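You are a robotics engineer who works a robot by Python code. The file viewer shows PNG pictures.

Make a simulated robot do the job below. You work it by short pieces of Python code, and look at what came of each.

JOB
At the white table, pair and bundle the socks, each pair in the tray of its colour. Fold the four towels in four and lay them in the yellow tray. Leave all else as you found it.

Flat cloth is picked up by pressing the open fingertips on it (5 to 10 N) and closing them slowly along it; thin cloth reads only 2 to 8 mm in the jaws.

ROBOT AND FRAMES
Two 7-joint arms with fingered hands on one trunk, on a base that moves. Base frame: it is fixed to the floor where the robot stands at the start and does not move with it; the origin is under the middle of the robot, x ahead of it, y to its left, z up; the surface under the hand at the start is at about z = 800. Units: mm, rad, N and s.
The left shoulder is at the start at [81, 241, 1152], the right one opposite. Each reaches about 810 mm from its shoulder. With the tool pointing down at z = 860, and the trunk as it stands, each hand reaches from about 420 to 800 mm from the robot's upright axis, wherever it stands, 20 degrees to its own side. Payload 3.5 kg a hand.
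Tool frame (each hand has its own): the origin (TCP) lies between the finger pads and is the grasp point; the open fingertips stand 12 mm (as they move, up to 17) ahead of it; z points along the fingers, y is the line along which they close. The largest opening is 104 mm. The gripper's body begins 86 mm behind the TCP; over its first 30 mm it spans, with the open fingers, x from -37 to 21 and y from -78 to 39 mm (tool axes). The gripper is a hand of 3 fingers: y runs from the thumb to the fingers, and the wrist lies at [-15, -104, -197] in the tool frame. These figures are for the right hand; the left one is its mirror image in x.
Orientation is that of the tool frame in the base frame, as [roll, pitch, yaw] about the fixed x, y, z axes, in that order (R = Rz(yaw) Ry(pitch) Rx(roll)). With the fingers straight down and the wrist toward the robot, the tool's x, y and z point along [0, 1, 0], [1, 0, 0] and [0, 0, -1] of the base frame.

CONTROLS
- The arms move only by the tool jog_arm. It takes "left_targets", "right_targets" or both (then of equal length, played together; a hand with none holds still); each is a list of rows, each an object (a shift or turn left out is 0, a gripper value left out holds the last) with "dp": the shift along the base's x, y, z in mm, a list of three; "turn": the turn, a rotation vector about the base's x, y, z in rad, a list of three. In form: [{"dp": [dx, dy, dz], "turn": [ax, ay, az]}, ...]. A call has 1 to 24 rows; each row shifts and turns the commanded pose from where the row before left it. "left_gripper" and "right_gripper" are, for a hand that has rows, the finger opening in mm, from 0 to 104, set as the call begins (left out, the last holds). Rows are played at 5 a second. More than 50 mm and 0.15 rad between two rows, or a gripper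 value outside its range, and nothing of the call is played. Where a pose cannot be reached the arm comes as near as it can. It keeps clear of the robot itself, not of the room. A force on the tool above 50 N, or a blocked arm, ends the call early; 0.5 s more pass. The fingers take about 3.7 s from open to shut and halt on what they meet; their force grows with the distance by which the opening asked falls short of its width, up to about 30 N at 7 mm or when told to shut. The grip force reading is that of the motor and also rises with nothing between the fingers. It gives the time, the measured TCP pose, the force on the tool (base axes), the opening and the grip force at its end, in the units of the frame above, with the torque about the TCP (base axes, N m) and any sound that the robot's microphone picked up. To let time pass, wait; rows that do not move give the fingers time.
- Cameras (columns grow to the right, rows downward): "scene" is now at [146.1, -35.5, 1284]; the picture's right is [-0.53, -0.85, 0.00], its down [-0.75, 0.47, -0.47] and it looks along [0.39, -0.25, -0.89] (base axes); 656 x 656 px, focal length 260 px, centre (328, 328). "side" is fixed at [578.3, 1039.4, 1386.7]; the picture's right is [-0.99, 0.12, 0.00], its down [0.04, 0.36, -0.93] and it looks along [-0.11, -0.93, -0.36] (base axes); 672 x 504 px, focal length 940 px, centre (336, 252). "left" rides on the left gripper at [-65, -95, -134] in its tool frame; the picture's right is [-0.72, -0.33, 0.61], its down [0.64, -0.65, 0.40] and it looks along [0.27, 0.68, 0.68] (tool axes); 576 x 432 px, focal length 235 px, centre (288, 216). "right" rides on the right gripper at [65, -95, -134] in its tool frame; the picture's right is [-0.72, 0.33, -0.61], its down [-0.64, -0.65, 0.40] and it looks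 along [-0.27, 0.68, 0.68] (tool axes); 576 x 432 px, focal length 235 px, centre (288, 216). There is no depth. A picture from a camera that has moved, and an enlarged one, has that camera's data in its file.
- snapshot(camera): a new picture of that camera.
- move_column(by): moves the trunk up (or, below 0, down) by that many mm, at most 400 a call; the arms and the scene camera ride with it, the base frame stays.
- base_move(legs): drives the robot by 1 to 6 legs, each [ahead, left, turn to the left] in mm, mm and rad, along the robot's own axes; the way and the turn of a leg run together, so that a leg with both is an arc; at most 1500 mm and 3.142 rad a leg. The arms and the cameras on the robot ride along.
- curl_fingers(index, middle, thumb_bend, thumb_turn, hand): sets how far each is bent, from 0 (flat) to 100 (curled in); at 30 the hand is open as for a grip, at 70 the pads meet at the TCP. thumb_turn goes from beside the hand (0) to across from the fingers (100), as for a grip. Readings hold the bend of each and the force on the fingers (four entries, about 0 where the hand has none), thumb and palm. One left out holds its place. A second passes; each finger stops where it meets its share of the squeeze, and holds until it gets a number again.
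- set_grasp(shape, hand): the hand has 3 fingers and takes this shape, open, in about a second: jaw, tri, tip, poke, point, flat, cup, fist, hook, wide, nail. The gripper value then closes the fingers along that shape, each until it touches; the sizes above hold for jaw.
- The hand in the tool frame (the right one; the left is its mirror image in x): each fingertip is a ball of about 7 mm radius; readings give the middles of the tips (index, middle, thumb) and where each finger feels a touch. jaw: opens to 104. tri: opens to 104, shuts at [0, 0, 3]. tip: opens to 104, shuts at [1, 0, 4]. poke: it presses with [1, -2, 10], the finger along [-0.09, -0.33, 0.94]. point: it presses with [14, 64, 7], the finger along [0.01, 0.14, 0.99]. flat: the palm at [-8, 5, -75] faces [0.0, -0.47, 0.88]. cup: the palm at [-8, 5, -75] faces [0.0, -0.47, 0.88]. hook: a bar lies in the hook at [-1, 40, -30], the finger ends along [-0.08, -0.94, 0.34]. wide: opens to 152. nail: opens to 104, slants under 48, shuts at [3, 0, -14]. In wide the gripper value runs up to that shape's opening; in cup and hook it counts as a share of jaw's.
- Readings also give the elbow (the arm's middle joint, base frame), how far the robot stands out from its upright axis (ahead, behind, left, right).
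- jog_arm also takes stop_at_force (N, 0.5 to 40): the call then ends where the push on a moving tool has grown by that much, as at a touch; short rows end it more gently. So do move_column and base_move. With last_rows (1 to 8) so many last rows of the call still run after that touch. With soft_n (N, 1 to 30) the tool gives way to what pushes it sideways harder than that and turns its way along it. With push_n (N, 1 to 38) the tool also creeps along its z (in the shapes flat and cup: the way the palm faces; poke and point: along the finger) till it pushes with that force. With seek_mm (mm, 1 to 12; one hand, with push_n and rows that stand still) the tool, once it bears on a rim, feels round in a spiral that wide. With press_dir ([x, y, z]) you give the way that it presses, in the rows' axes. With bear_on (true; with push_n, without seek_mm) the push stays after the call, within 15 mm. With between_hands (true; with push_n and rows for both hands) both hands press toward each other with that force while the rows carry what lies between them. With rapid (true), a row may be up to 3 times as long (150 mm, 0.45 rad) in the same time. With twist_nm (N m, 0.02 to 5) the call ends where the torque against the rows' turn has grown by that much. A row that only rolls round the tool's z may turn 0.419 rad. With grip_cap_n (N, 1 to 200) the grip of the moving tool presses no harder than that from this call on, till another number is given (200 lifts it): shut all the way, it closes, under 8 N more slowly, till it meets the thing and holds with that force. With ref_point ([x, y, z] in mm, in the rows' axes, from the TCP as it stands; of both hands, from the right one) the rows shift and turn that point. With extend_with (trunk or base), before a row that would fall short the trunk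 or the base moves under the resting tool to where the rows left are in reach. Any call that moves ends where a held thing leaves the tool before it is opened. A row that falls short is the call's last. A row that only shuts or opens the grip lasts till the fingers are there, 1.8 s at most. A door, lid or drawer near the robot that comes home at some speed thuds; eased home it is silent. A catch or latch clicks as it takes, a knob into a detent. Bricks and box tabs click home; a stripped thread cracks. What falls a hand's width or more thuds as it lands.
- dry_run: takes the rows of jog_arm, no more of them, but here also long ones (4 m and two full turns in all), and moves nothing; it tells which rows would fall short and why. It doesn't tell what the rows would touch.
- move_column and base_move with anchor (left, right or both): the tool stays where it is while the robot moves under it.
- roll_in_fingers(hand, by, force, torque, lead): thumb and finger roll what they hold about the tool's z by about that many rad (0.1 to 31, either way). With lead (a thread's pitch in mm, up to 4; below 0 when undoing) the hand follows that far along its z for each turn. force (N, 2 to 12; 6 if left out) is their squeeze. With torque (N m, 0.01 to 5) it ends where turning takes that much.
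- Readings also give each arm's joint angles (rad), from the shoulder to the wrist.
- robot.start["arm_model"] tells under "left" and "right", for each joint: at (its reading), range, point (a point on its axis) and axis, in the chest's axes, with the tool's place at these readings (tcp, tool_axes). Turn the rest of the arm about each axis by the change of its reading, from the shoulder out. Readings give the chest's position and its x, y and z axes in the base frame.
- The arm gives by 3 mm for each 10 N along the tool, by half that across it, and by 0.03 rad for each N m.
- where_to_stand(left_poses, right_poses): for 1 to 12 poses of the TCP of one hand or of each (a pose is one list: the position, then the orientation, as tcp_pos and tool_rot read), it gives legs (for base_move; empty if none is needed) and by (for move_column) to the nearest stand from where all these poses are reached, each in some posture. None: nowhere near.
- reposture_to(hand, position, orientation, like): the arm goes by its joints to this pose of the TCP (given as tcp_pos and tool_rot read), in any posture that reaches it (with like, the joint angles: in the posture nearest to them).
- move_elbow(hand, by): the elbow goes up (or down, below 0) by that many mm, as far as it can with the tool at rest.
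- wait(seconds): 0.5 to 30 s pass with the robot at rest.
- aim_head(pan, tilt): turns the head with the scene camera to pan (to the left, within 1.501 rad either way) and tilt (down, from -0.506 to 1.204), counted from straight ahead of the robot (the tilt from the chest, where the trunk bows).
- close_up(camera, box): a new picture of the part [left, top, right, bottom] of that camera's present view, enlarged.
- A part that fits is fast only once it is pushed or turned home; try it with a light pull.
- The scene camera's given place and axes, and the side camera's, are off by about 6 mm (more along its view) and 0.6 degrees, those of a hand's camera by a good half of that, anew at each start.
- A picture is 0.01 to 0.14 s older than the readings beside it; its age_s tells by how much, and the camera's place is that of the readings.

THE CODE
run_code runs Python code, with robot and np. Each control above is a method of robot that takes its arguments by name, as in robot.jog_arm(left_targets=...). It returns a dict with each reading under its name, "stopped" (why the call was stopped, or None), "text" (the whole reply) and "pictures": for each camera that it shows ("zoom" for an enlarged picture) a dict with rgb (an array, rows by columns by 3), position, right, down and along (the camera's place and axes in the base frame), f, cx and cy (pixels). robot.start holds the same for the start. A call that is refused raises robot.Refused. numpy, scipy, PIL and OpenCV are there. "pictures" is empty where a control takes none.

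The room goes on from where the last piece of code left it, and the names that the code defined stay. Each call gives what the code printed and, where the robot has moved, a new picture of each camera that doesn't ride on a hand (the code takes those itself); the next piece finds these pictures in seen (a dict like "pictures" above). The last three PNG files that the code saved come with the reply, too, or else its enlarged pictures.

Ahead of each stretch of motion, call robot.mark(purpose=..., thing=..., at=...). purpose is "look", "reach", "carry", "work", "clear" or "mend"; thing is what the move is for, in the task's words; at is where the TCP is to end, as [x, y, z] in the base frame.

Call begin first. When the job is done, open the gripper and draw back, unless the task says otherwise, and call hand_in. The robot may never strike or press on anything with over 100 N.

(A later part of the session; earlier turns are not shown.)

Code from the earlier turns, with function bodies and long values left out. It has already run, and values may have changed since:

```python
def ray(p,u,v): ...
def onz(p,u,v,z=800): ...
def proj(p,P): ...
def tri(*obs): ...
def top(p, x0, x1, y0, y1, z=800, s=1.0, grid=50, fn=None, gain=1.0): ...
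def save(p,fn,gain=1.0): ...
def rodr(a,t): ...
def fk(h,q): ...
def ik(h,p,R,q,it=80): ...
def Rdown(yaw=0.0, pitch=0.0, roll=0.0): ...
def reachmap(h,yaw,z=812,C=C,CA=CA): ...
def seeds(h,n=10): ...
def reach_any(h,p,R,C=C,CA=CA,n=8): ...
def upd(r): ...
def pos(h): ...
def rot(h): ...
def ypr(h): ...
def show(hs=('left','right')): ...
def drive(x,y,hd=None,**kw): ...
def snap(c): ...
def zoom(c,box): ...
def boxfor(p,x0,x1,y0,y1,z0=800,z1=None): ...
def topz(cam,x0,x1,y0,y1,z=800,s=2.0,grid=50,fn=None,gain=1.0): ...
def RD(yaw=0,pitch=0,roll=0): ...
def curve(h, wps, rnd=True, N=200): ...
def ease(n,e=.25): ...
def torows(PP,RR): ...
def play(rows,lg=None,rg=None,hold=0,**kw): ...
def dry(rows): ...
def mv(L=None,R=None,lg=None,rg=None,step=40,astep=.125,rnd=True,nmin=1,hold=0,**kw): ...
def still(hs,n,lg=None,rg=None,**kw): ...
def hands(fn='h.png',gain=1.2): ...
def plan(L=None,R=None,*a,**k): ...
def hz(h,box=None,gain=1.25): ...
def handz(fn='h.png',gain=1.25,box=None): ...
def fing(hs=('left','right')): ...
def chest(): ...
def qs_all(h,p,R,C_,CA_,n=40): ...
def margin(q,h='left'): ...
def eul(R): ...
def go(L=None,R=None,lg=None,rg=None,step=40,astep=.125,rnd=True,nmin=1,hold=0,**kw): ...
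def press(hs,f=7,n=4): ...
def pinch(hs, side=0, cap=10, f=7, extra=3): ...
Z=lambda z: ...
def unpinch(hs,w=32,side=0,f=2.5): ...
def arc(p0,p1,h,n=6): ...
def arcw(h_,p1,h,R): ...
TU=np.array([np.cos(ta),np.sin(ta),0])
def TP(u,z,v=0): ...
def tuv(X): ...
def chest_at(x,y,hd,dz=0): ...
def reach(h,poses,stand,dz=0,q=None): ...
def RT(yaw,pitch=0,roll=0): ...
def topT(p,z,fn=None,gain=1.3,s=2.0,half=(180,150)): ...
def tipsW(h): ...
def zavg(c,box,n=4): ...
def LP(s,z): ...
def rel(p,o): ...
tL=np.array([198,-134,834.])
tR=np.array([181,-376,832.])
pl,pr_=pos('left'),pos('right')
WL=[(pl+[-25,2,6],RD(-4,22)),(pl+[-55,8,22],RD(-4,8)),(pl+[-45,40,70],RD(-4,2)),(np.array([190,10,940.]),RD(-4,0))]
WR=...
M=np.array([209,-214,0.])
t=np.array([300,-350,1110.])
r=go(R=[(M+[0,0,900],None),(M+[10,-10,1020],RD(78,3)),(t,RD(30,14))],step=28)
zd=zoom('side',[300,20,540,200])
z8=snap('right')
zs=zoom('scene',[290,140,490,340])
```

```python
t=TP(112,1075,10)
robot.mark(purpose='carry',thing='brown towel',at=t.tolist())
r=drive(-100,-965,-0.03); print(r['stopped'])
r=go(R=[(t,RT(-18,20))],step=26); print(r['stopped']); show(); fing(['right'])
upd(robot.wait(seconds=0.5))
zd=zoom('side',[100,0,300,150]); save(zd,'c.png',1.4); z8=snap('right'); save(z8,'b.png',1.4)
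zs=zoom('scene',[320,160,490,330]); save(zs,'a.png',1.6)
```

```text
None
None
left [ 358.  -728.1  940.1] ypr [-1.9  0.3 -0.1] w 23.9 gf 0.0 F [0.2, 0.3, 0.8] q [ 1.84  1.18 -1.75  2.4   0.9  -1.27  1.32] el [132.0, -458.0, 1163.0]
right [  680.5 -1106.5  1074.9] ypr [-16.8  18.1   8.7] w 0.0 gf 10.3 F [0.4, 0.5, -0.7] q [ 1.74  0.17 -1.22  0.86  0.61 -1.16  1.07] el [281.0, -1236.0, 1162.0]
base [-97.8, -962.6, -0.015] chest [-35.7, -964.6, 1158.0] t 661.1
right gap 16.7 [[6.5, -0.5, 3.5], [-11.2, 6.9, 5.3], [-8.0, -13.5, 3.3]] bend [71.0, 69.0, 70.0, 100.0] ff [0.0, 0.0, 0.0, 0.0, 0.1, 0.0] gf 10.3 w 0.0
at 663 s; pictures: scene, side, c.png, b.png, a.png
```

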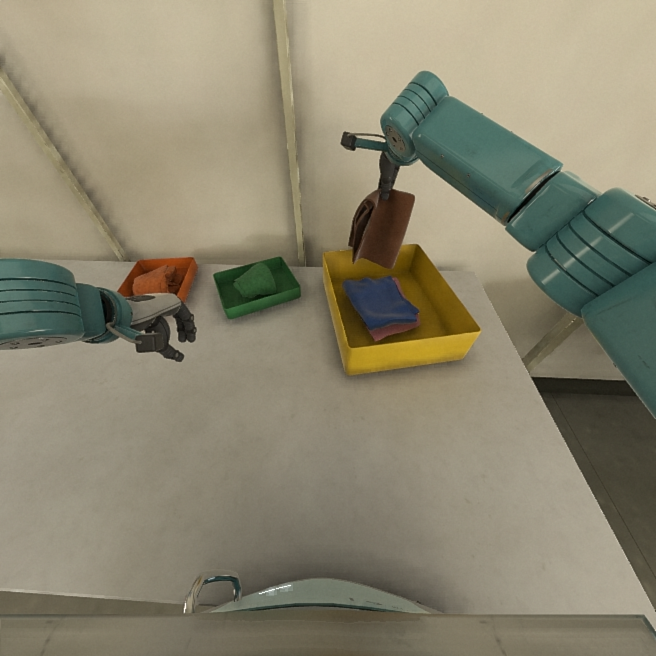

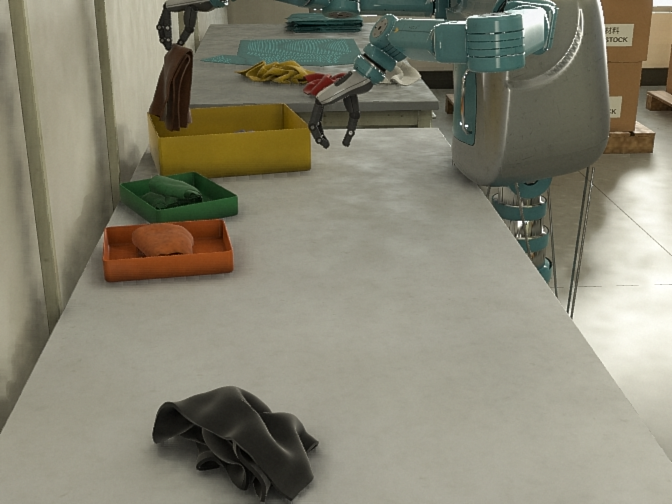

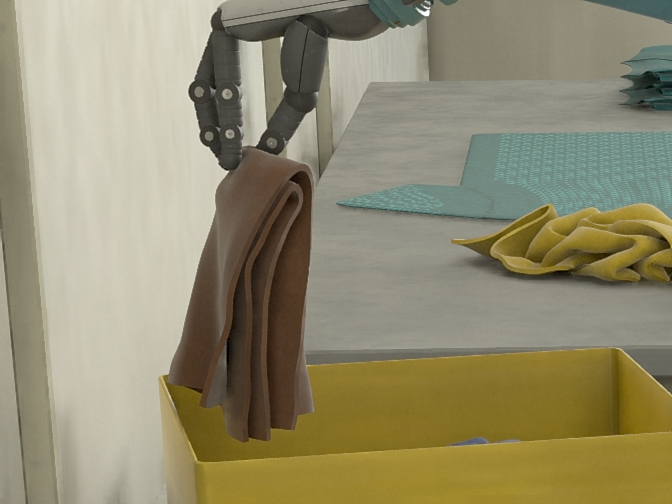

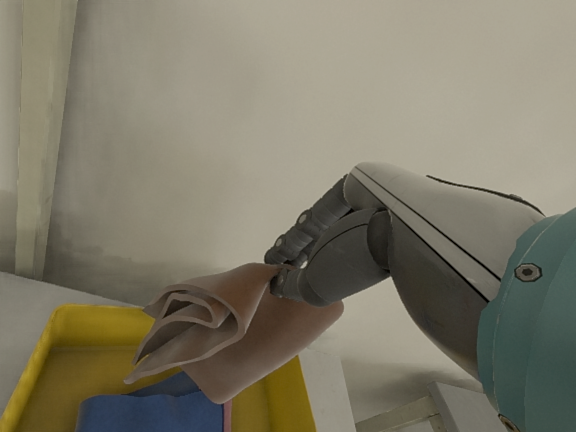

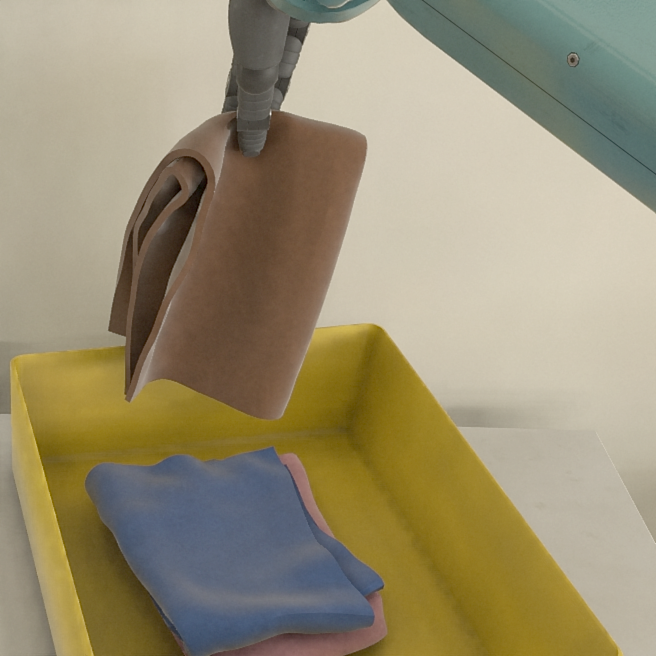

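```python
for nm,a,b in [('nearL',(130,400),(295,428)),('nearR',(275,418),(313,412)),('farL',(108,331),(203,405)),('topL',(190,150),(300,165))]:
    X,e=tri((zs,*a),(zd,*b)); print(nm,tuv(X),e)
for a in [(88,480),(275,448),(372,622),(190,655)]: print(tuv(onz(zs,*a,842)))
```

```text
nearL [ 99.  75. 897.] [1.4, 1.4]
nearR [ 76. -24. 885.] [2.7, 2.7]
farL [158.  78. 916.] [0.5, 0.5]
topL [  85.   57. 1067.] [2.4, 2.4]
[ 87. 104. 842.]
[101. -41. 842.]
[-78. -44. 842.]
[-87.  76. 842.]
at 663 s; pictures: none, as the robot has not moved
```

```python
W=[(TP(119,1042,17),RT(-15,20)),(TP(110,1024,18),None),(TP(66,1000,18),None),(TP(6,947,17),None),(TP(-40,902,16),None),(TP(-62,877,15),RT(-14,22))]
robot.mark(purpose='carry',thing='brown towel',at=W[-1][0].tolist())
r=go(R=W,step=16); print(r['stopped']); show(['right']); fing(['right'])
z8=zavg('right',[60,100,380,340],2); save(z8,'b.png',1.8)
zs=zavg('scene',[320,240,450,370],2); save(zs,'a.png',1.6)
zd=zoom('side',[160,70,320,190]); save(zd,'c.png',1.4)
```

```text
None
right [  507.2 -1126.5   876.9] ypr [-12.4  20.4   8.4] w 0.0 gf 9.8 F [1.1, 1.0, -0.3] q [ 1.25  0.66 -1.4   1.88  0.17 -1.33  1.61] el [204.0, -1373.0, 1038.0]
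base [-97.8, -962.6, -0.015] chest [-35.6, -964.7, 1157.3] t 667.6
right gap 16.8 [[6.5, -0.5, 3.5], [-11.2, 6.9, 5.3], [-6.8, -13.6, 2.7]] bend [71.0, 69.0, 70.0, 100.0] ff [0.0, 0.0, 0.1, 0.1, 0.1, 0.1] gf 9.8 w 0.0
at 668 s; pictures: scene, side, b.png, a.png, c.png
```

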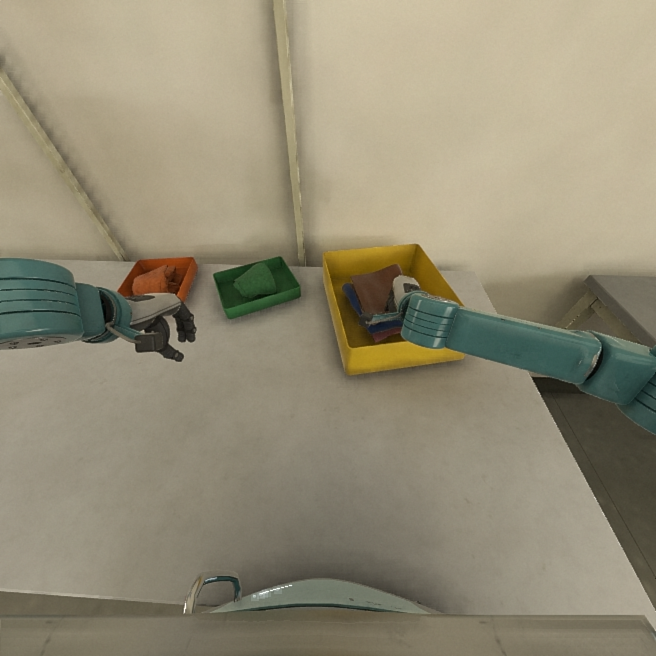

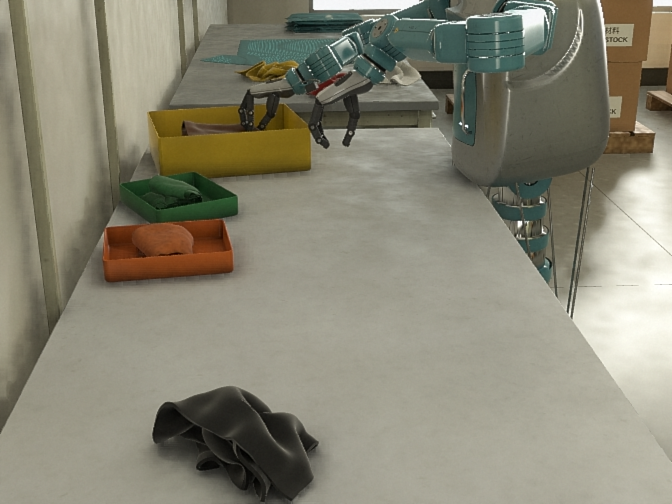

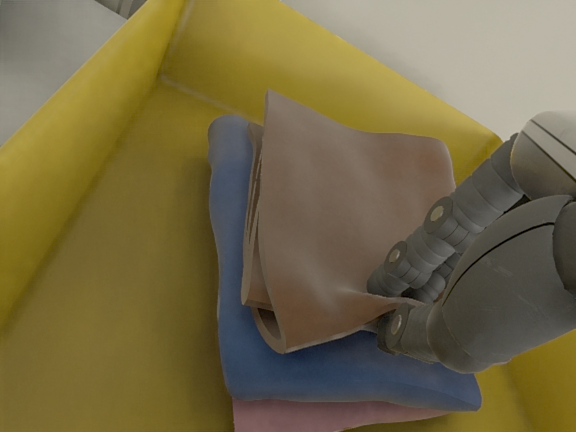

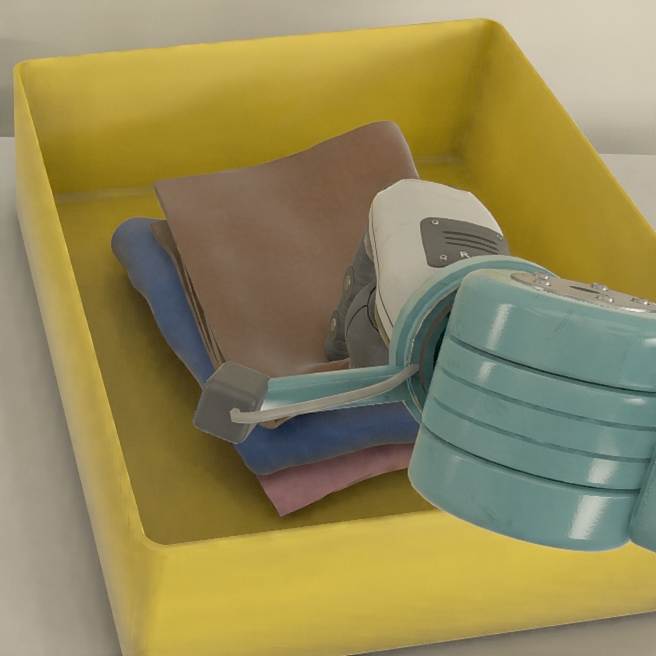

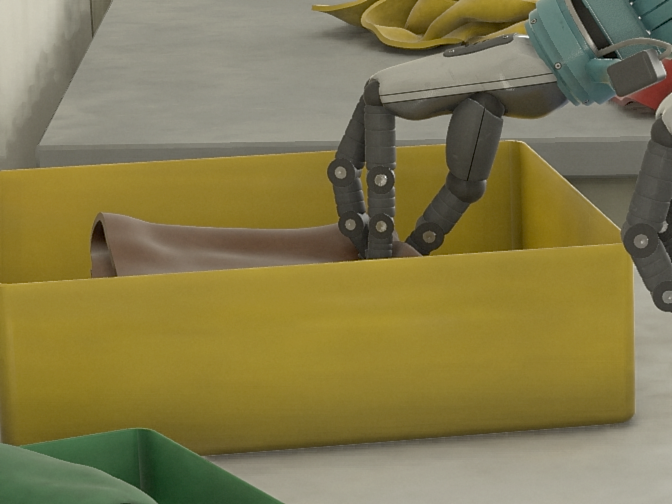

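```python
robot.mark(purpose='clear',thing='brown towel',at=TP(-85,975,-40).tolist())
y=rot('right')[:,1].copy();y[2]=0;y/=np.linalg.norm(y)
r=play({'right':[{'dp':(-(y+TU)/2*2.9+[0,0,0.2]).tolist()}]*8},rg=44)
p0=pos('right')
r=go(R=[(p0+[0,0,40]-TU*4,RT(-10,14)),(TP(-95,975,-45),RT(-4,8))],step=22)
z8=zavg('right',[40,120,360,360],3); save(z8,'b.png',1.8)
zs=zavg('scene',[325,245,435,355],3); save(zs,'a.png',1.6)
topT(zs,862,'c.png',1.6,s=2.5)
```

```text
at 672 s; pictures: scene, side, b.png, a.png, c.png
```

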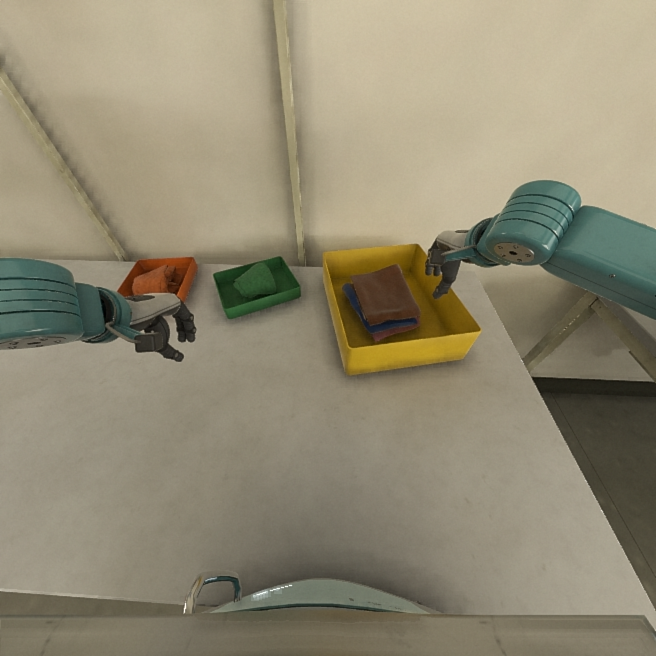

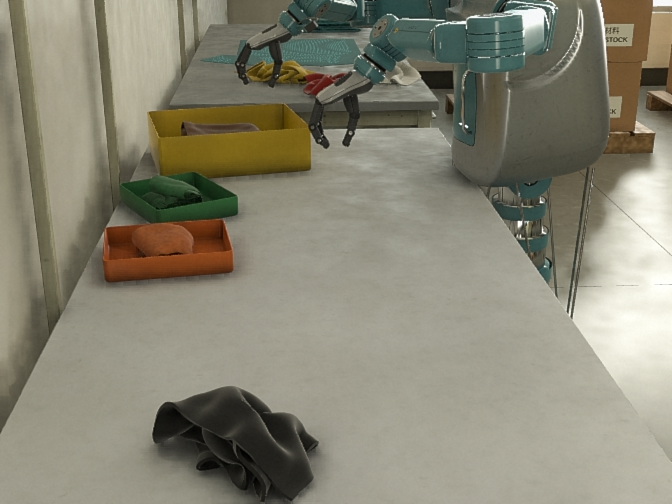

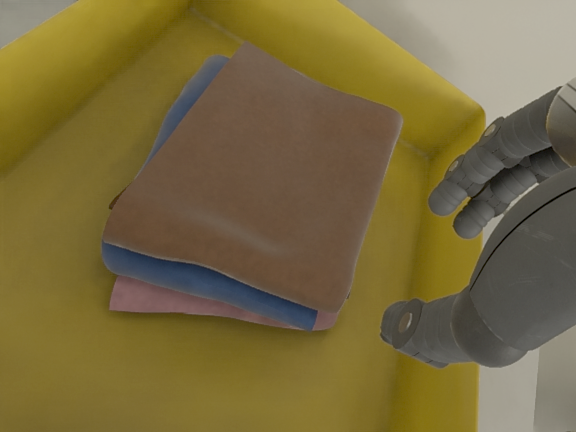

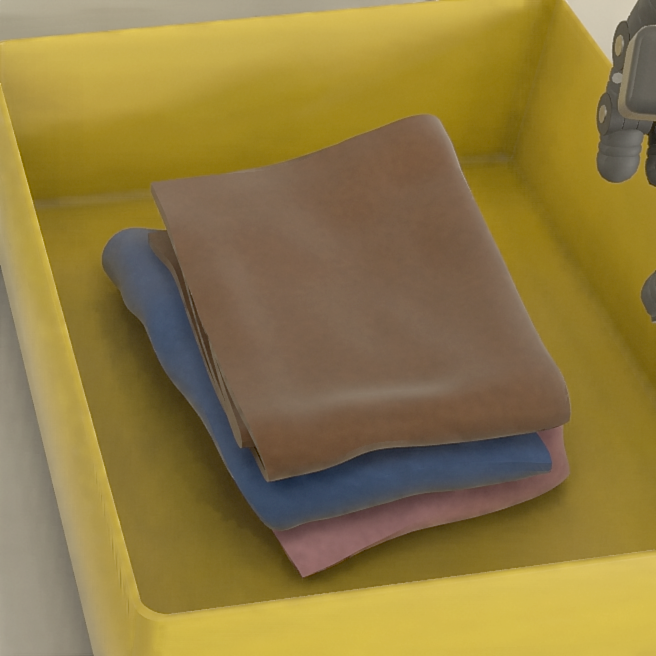

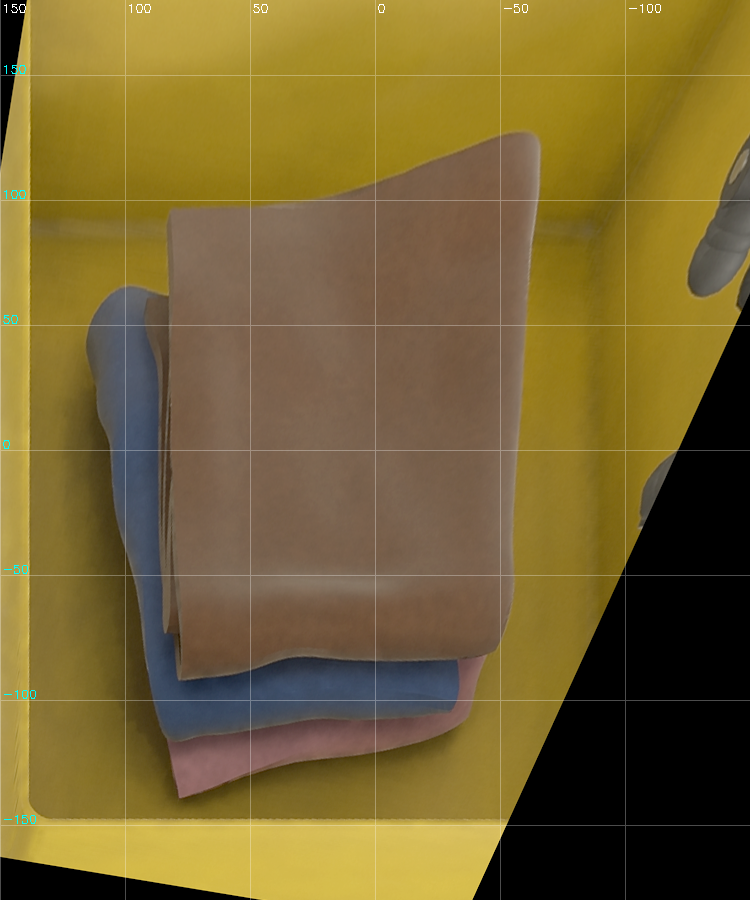

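```python
for nm,a,b in [('farL',(247,42),(152,184)),('farR',(402,115),(432,116)),('nearL',(105,243),(268,480)),('nearR',(338,313),(568,421))]:
    X,e=tri((z8,*a),(zs,*b)); print(nm,tuv(X),e)
robot.mark(purpose='reach',thing='black towel',at=[420,330,940])
r=drive(-40,110,-0.058); print(r['stopped']); show()
p=snap('scene'); b=boxfor(p,470,760,30,280,815); print(b)
zs=zavg('scene',b,4); save(zs,'a.png',2.2)
zd=zavg('side',[130,360,340,504],4); save(zd,'b.png',2.0)
top(zs,470,760,30,280,z=815,s=2.8,fn='c.png',gain=2.2)
```

```text
farL [116.  76. 845.] [0.8, 0.8]
farR [143. -72. 849.] [0.1, 0.1]
nearL [-77.  70. 842.] [3.2, 3.2]
nearR [-70. -59. 849.] [3.8, 3.8]
STOPPED: stopped in leg 1: the robot was blocked (the scanner: something stands in the base's way); the commanded pose is now the measured one
stopped in leg 1: the robot was blocked (the scanner: something stands in the base's way); the commanded pose is now the measured one
left [412.  285.  940.2] ypr [-3.3  0.3 -0.1] w 23.9 gf 0.1 F [0.3, 0.5, 0.8] q [ 1.84  1.19 -1.75  2.4   0.9  -1.27  1.32] el [193.0, 560.0, 1162.0]
right [ 526.  -180.9  975.5] ypr [-5.1  7.7  1.8] w 44.2 gf 0.0 F [-0.1, 0.3, 0.1] q [ 1.49  0.88 -1.25  1.96  0.79 -1.36  1.12] el [223.0, -406.0, 1110.0]
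base [-49.2, 55.6, -0.043] chest [13.0, 57.8, 1157.2] t 681.2
[np.float64(219.883363256257), np.float64(274.7209205967892), np.float64(334.0350980047898), np.float64(360.7091256363866)]
at 681 s; pictures: scene, side, a.png, b.png, c.png
```

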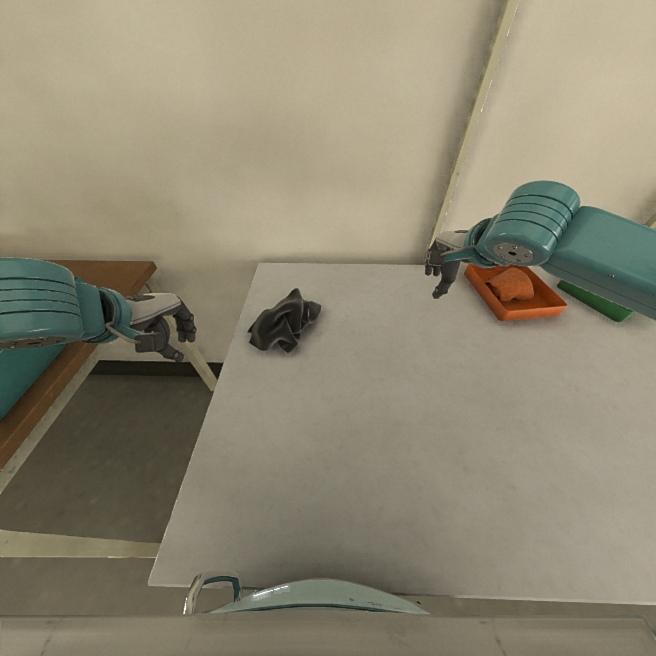

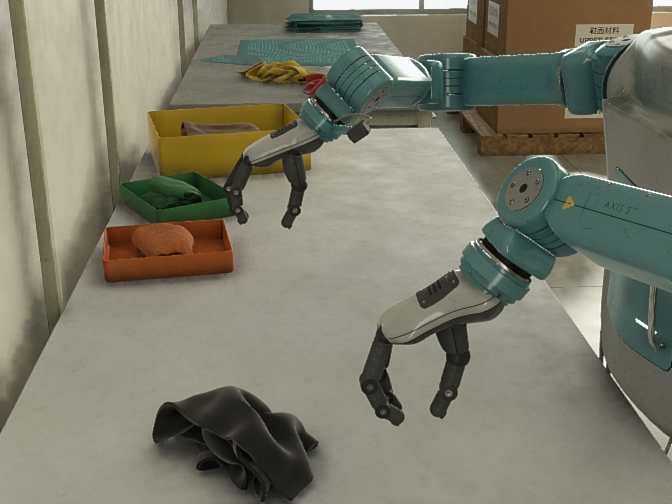

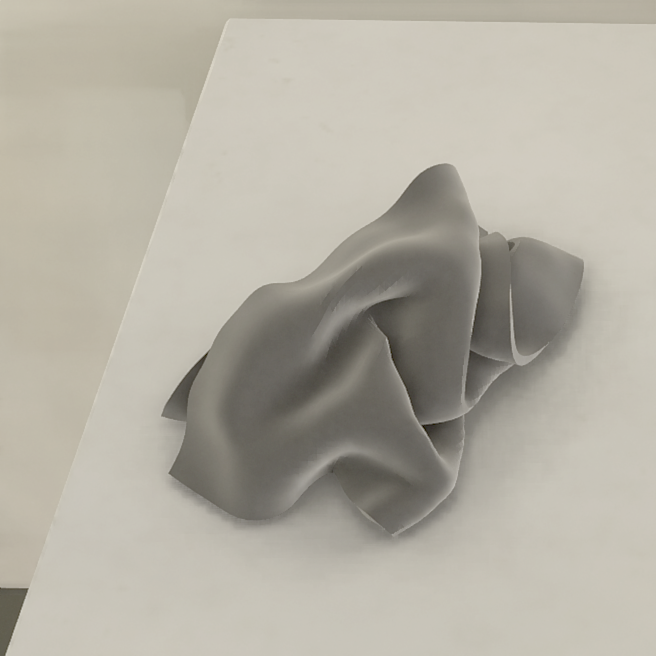

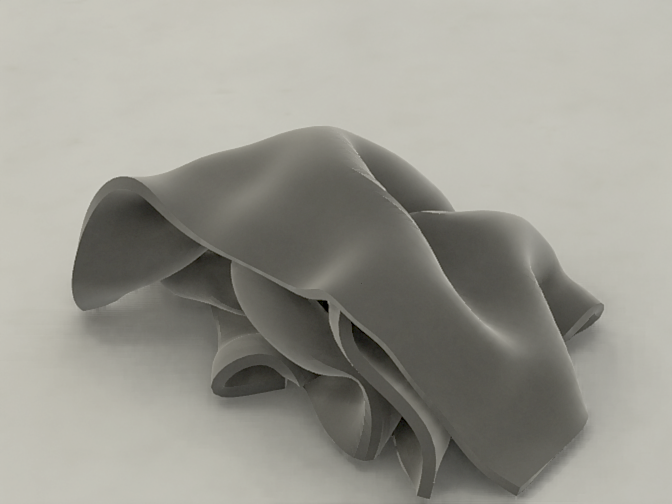

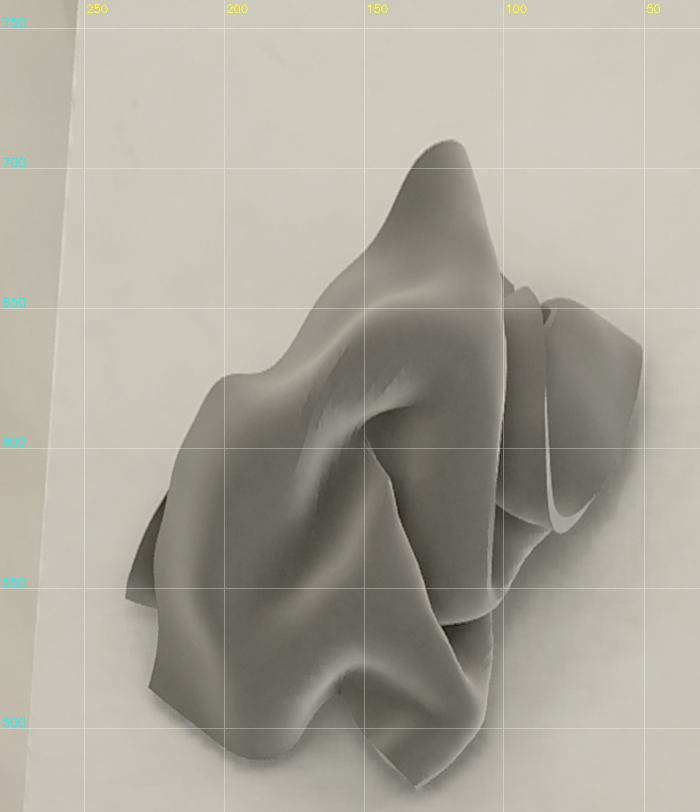

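```python
pts=[]
for nm,a,b in [('P1',(169,474),(517,495)),('m1',(200,370),(430,405)),('bump',(268,285),(325,293)),('m2',(385,212),(200,240)),('arch',(443,164),(125,178)),('P2',(162,416),(425,497))]:
    X,e=tri((zs,*a),(zd,*b)); print(nm,X.round(),e); pts.append(X)
E=onz(zd,80,308,803); print(E)
Q=pts[:5]+[E]; print(np.cumsum([np.linalg.norm(Q[i+1]-Q[i]) for i in range(5)]))
z2=zavg('side',[140,385,230,455],4); save(z2,'a.png',2.6)
z8=snap('left'); save(z8,'b.png',1.8); z9=snap('right'); save(z9,'c.png',1.8)
```

```text
P1 [525. 231. 803.] [0.9, 0.9]
m1 [554. 217. 832.] [2.4, 2.4]
bump [584. 187. 855.] [0.0, 0.0]
m2 [627. 141. 853.] [3.0, 3.0]
arch [652. 114. 862.] [1.1, 1.1]
P2 [554. 237. 808.] [1.6, 1.6]
[671.02914194 102.39742498 803.        ]
[ 43.50303976  92.14820498 155.43477471 192.55328805 255.63066397]
at 681 s; pictures: a.png, b.png, c.png
```

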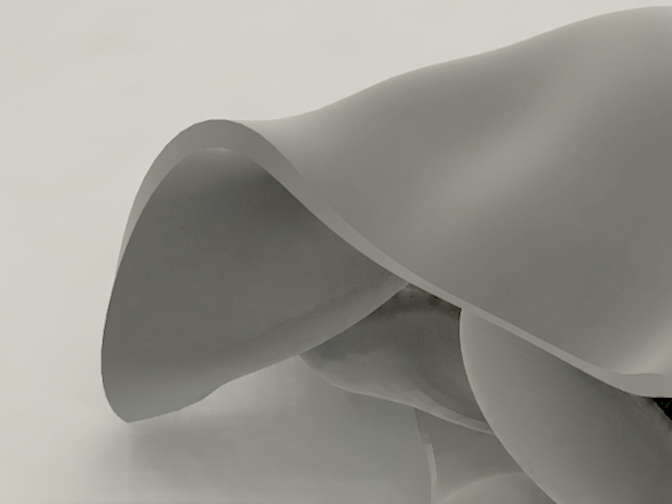

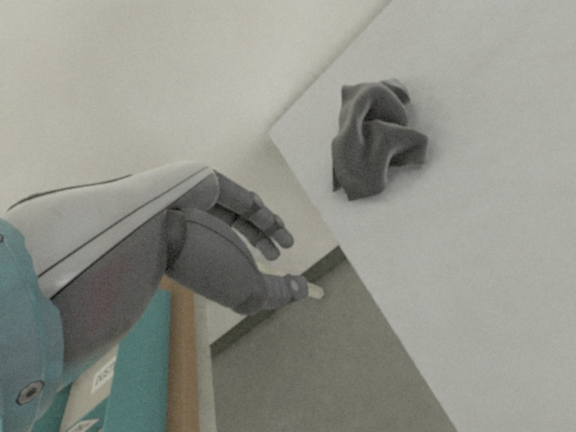

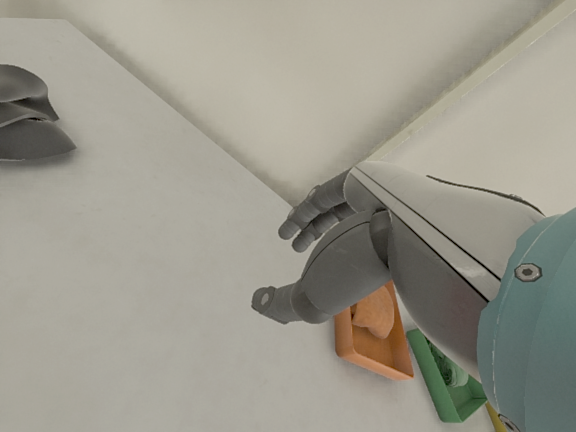

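```python
t=np.array([505,212,872.])
robot.mark(purpose='reach',thing='black towel',at=[520,197,818])
r=go(L=[(t,RD(-36,12))],lg=34,step=26)
show(['left']); print(np.round(tipsW('left')))
z8=zavg('left',[200,150,500,375],4); save(z8,'a.png',2.2)
top(z8,460,600,120,260,z=805,s=4.5,fn='b.png',gain=2.2,grid=20)
zd=zavg('side',[220,400,360,504],3); save(zd,'c.png',2.0)
```

```text
left [505.5 212.2 871.7] ypr [-35.8  12.1   0.1] w 32.9 gf 0.0 F [0.3, 0.1, 0.7] q [ 1.66  0.98 -1.85  1.96  0.75 -0.55  0.86] el [242.0, 524.0, 1131.0]
base [-49.2, 55.6, -0.043] chest [13.0, 57.8, 1157.5] t 682.9
[[522. 193. 874.]
 [532. 207. 873.]
 [486. 226. 864.]]
at 683 s; pictures: scene, side, a.png, b.png, c.png
```

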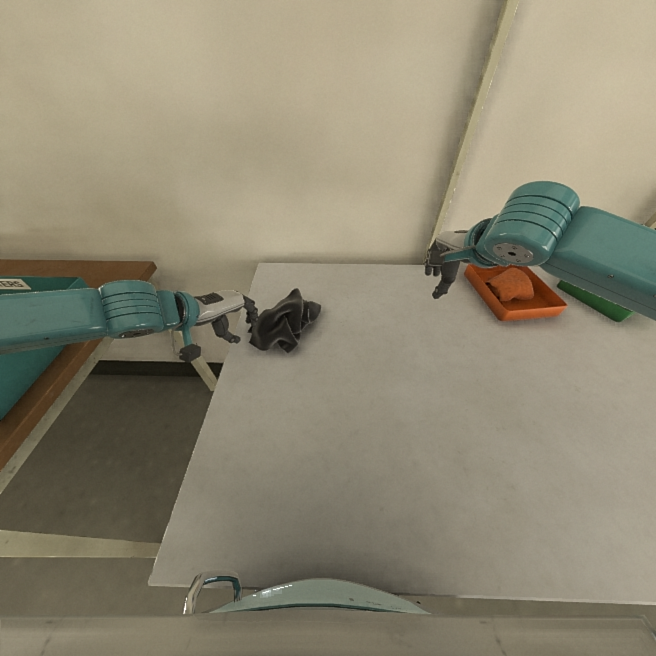

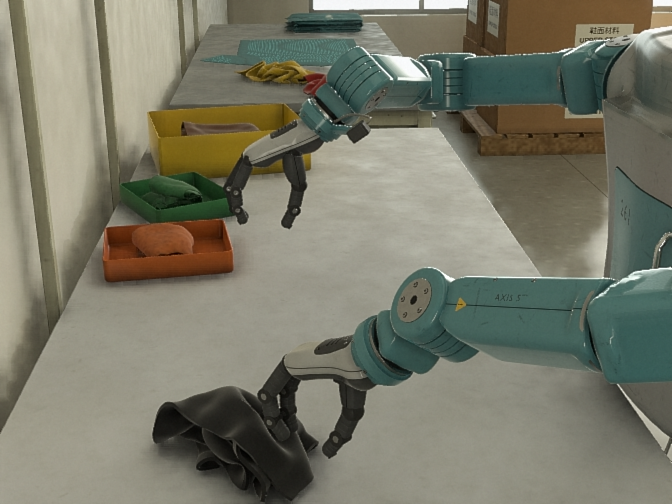

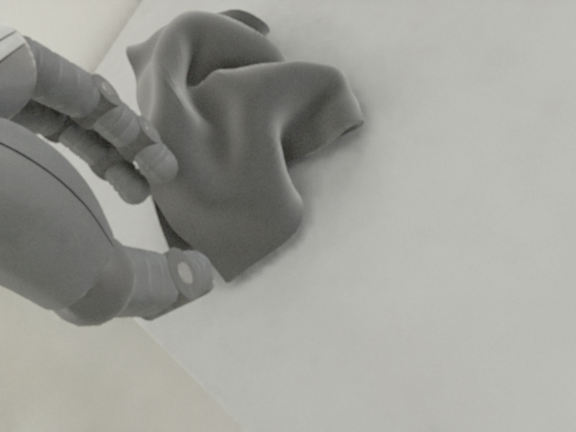

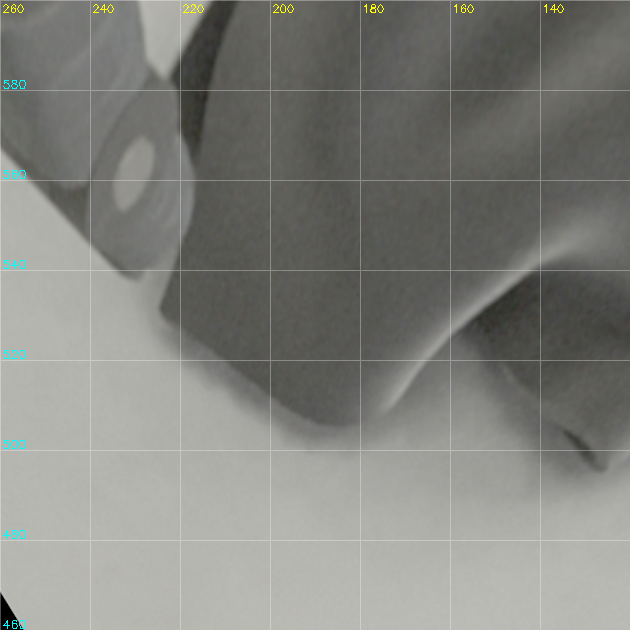

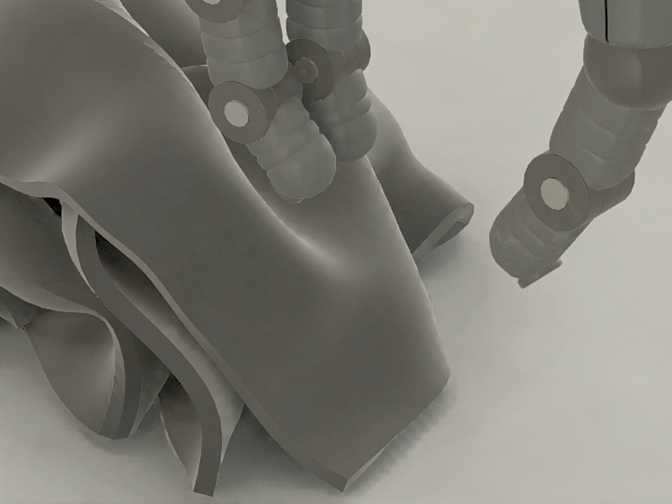

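```python
t=np.array([538,194,827.])
r=go(L=[(t+[-6,4,22],RD(-37,22)),(t,RD(-37,24))],lg=30,step=14)
r=still(['left'],4,push_n=4); show(['left']); print(np.round(tipsW('left')))
yv=rot('left')[:,1]
r=play({'left':[{'dp':(-yv*13/6).tolist()}]*6+[{}]*3},lg=0,push_n=4,grip_cap_n=10)
fing(['left']); show(['left'])
robot.mark(purpose='work',thing='black towel',at=[520,190,900])
r=go(L=[(pos('left')+[-5,0,75],RD(-30,20))],step=20); fing(['left'])
z8=zavg('left',[200,150,520,390],2); save(z8,'a.png',2.2)
zd=zavg('side',[130,330,362,504],2); save(zd,'c.png',2.0)
zs=zavg('scene',[215,260,335,380],2); save(zs,'b.png',2.2)
```

```text
left [539.2 192.7 822.9] ypr [-37.2  23.8   0.1] w 30.8 gf 0.1 F [0.2, 0.8, 1.8] q [ 1.27  0.9  -1.59  1.76  0.27 -0.34  1.05] el [237.0, 509.0, 1058.0]
base [-49.2, 55.6, -0.043] chest [12.7, 57.8, 1157.6] t 685.9
[[553. 174. 829.]
 [564. 187. 829.]
 [524. 205. 811.]]
left gap 17.0 [[-5.1, 6.1, 5.3], [11.0, 4.9, 5.8], [-1.0, -11.5, 4.6]] bend [66.0, 70.0, 70.0, 100.0] ff [0.0, 0.1, 0.0, 0.1, 0.0, 0.1] gf 9.9 w 0.0
left [530.2 197.8 818.7] ypr [-37.3  24.1   0.2] w 0.0 gf 9.9 F [2.4, 0.1, 7.3] q [ 1.22  0.93 -1.56  1.78  0.23 -0.34  1.06] el [228.0, 515.0, 1054.0]
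base [-49.2, 55.6, -0.043] chest [12.5, 57.6, 1157.6] t 688.2
left gap 17.2 [[-6.9, 5.0, 4.7], [11.0, 4.9, 5.8], [0.0, -12.3, 3.9]] bend [67.0, 70.0, 70.0, 100.0] ff [0.0, 0.0, 0.1, 0.0, 0.0, 0.1] gf 10.3 w 0.0
at 690 s; pictures: scene, side, a.png, c.png, b.png
```

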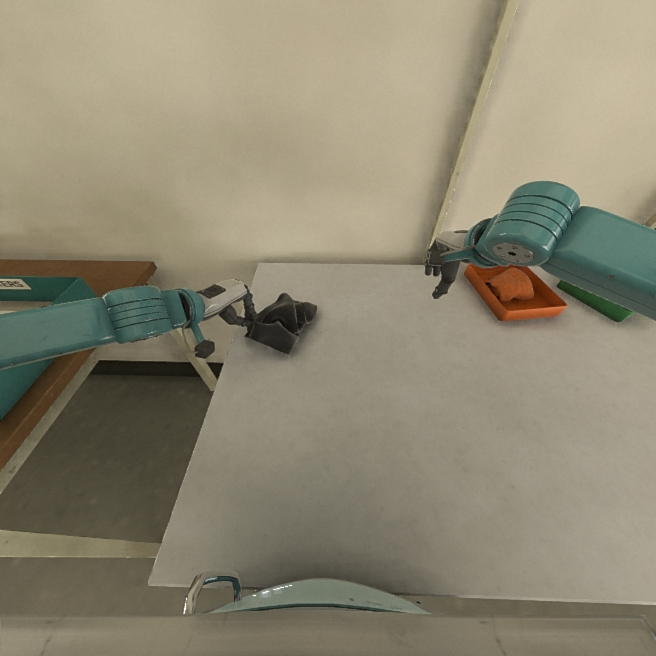

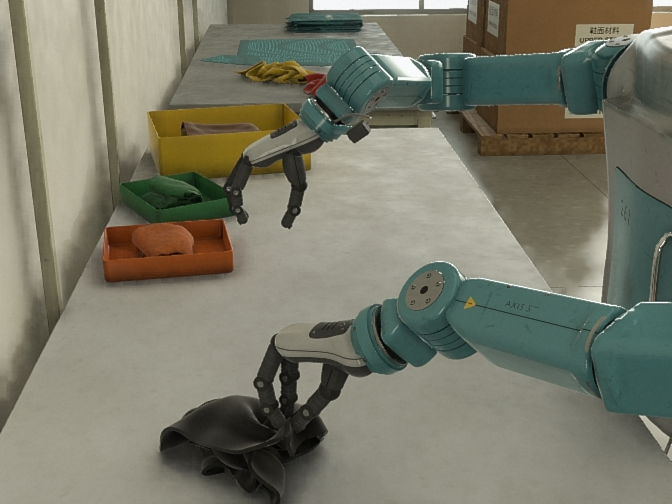

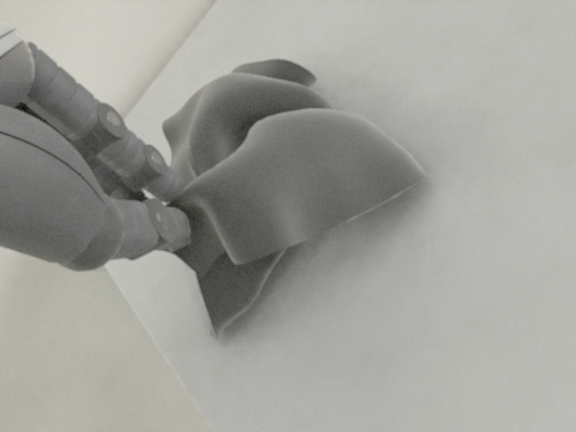

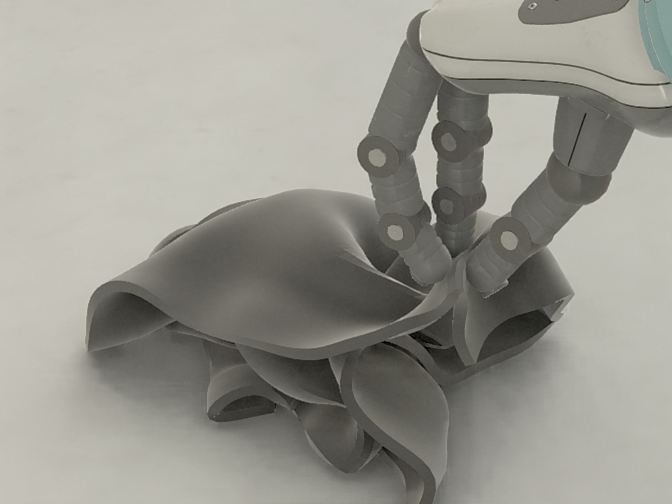

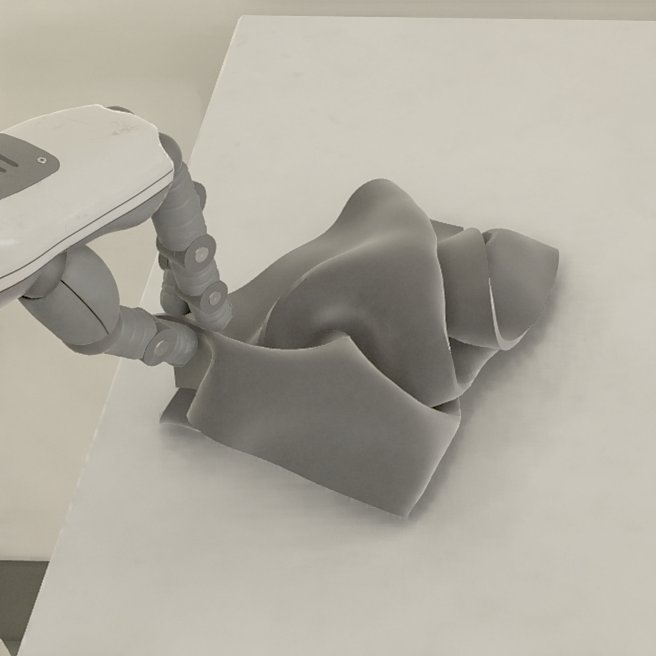

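```python
t=np.array([530,200,1010.])
robot.mark(purpose='work',thing='black towel',at=t.tolist())
r=go(L=[(t,RD(-20,18))],R=[(np.array([545,-90,940.]),RD(10,5))],rg=32,step=22); fing(['left'])
zd=zavg('side',[90,280,390,504],2); save(zd,'c.png',2.0)
zs=zavg('scene',[190,215,345,370],2); save(zs,'b.png',2.2)
z9=zavg('right',[0,60,260,255],3); save(z9,'a.png',2.2)
```

```text
left gap 16.7 [[-6.5, 3.9, 5.1], [11.0, 4.9, 5.8], [0.0, -12.3, 3.9]] bend [68.0, 70.0, 70.0, 100.0] ff [0.0, 0.0, 0.0, 0.1, 0.0, 0.0] gf 10.6 w 0.0
at 692 s; pictures: scene, side, c.png, b.png, a.png
```

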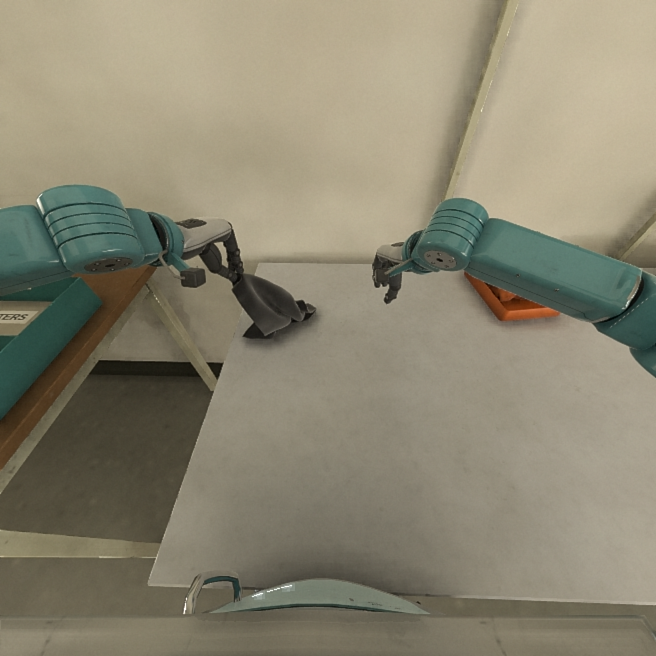

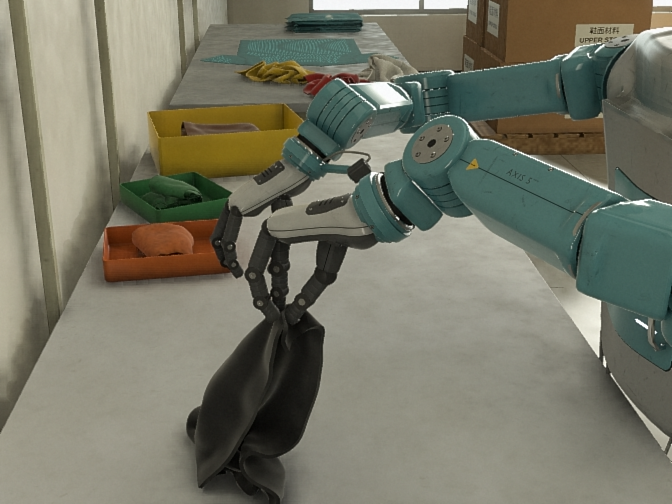

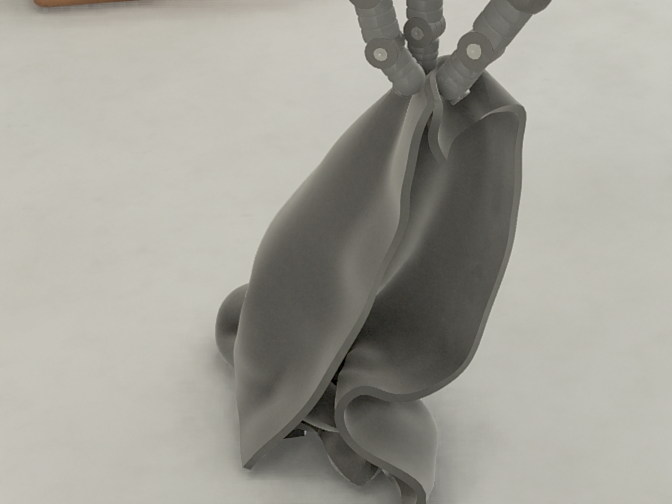

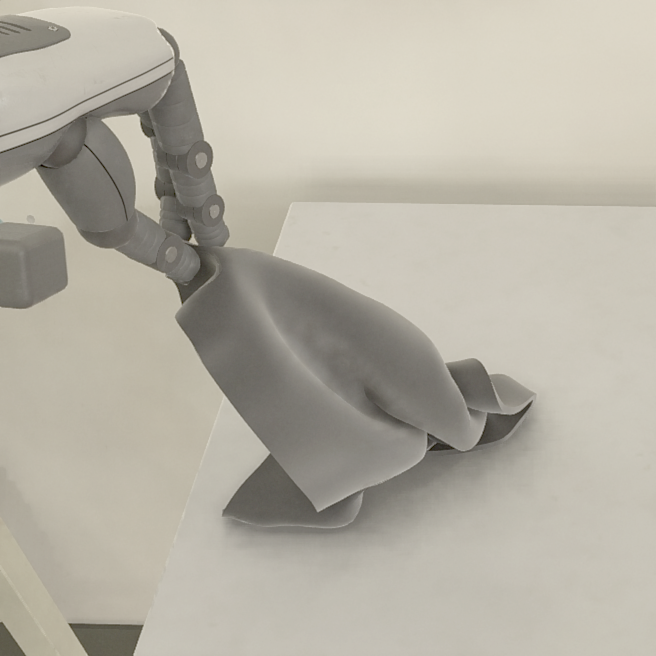

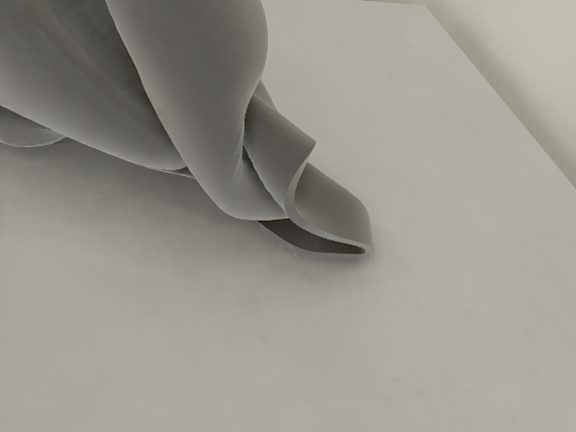

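```python
t=np.array([475,90,1290.])
robot.mark(purpose='work',thing='black towel',at=t.tolist())
r=go(L=[(np.array([545,170,1150.]),RD(-5,22)),(t,RD(28,22))],R=[(np.array([480,-280,980.]),RD(0,5))],step=30); fing(['left'])
robot.mark(purpose='work',thing='black towel',at=[270,-200,1290])
r=drive(-255,-225,-0.058); print(r['stopped']); show()
upd(robot.wait(seconds=0.8))
zd=zoom('side',[290,0,590,340]); save(zd,'c.png',1.9)
zs=zoom('scene',[150,120,450,420]); save(zs,'b.png',2.1)
hands('a.png',1.8)
```

```text
left gap 17.9 [[-7.4, 3.6, 3.0], [11.0, 4.9, 5.8], [1.7, -13.7, 4.5]] bend [69.0, 70.0, 70.0, 100.0] ff [0.0, 0.0, 0.0, 0.0, 0.1, 0.0] gf 9.8 w 0.0
None
left [ 269.4 -199.8 1288.9] ypr [27.1 21.9  0.1] w 0.0 gf 9.9 F [0.6, 0.3, -0.3] q [ 2.57  0.09 -1.64  1.42  1.34 -1.9   1.61] el [45.0, 1.0, 1375.0]
right [ 268.5 -569.7  980.4] ypr [-0.4  4.9  0.3] w 32.2 gf 0.0 F [-0.2, 1.2, 0.1] q [ 1.46  1.22 -1.18  2.03  1.03 -1.18  0.81] el [-77.0, -748.0, 1128.0]
base [-257.4, -221.3, -0.054] chest [-193.3, -225.4, 1156.9] t 698.3
at 701 s; pictures: scene, side, c.png, b.png, a.png
```

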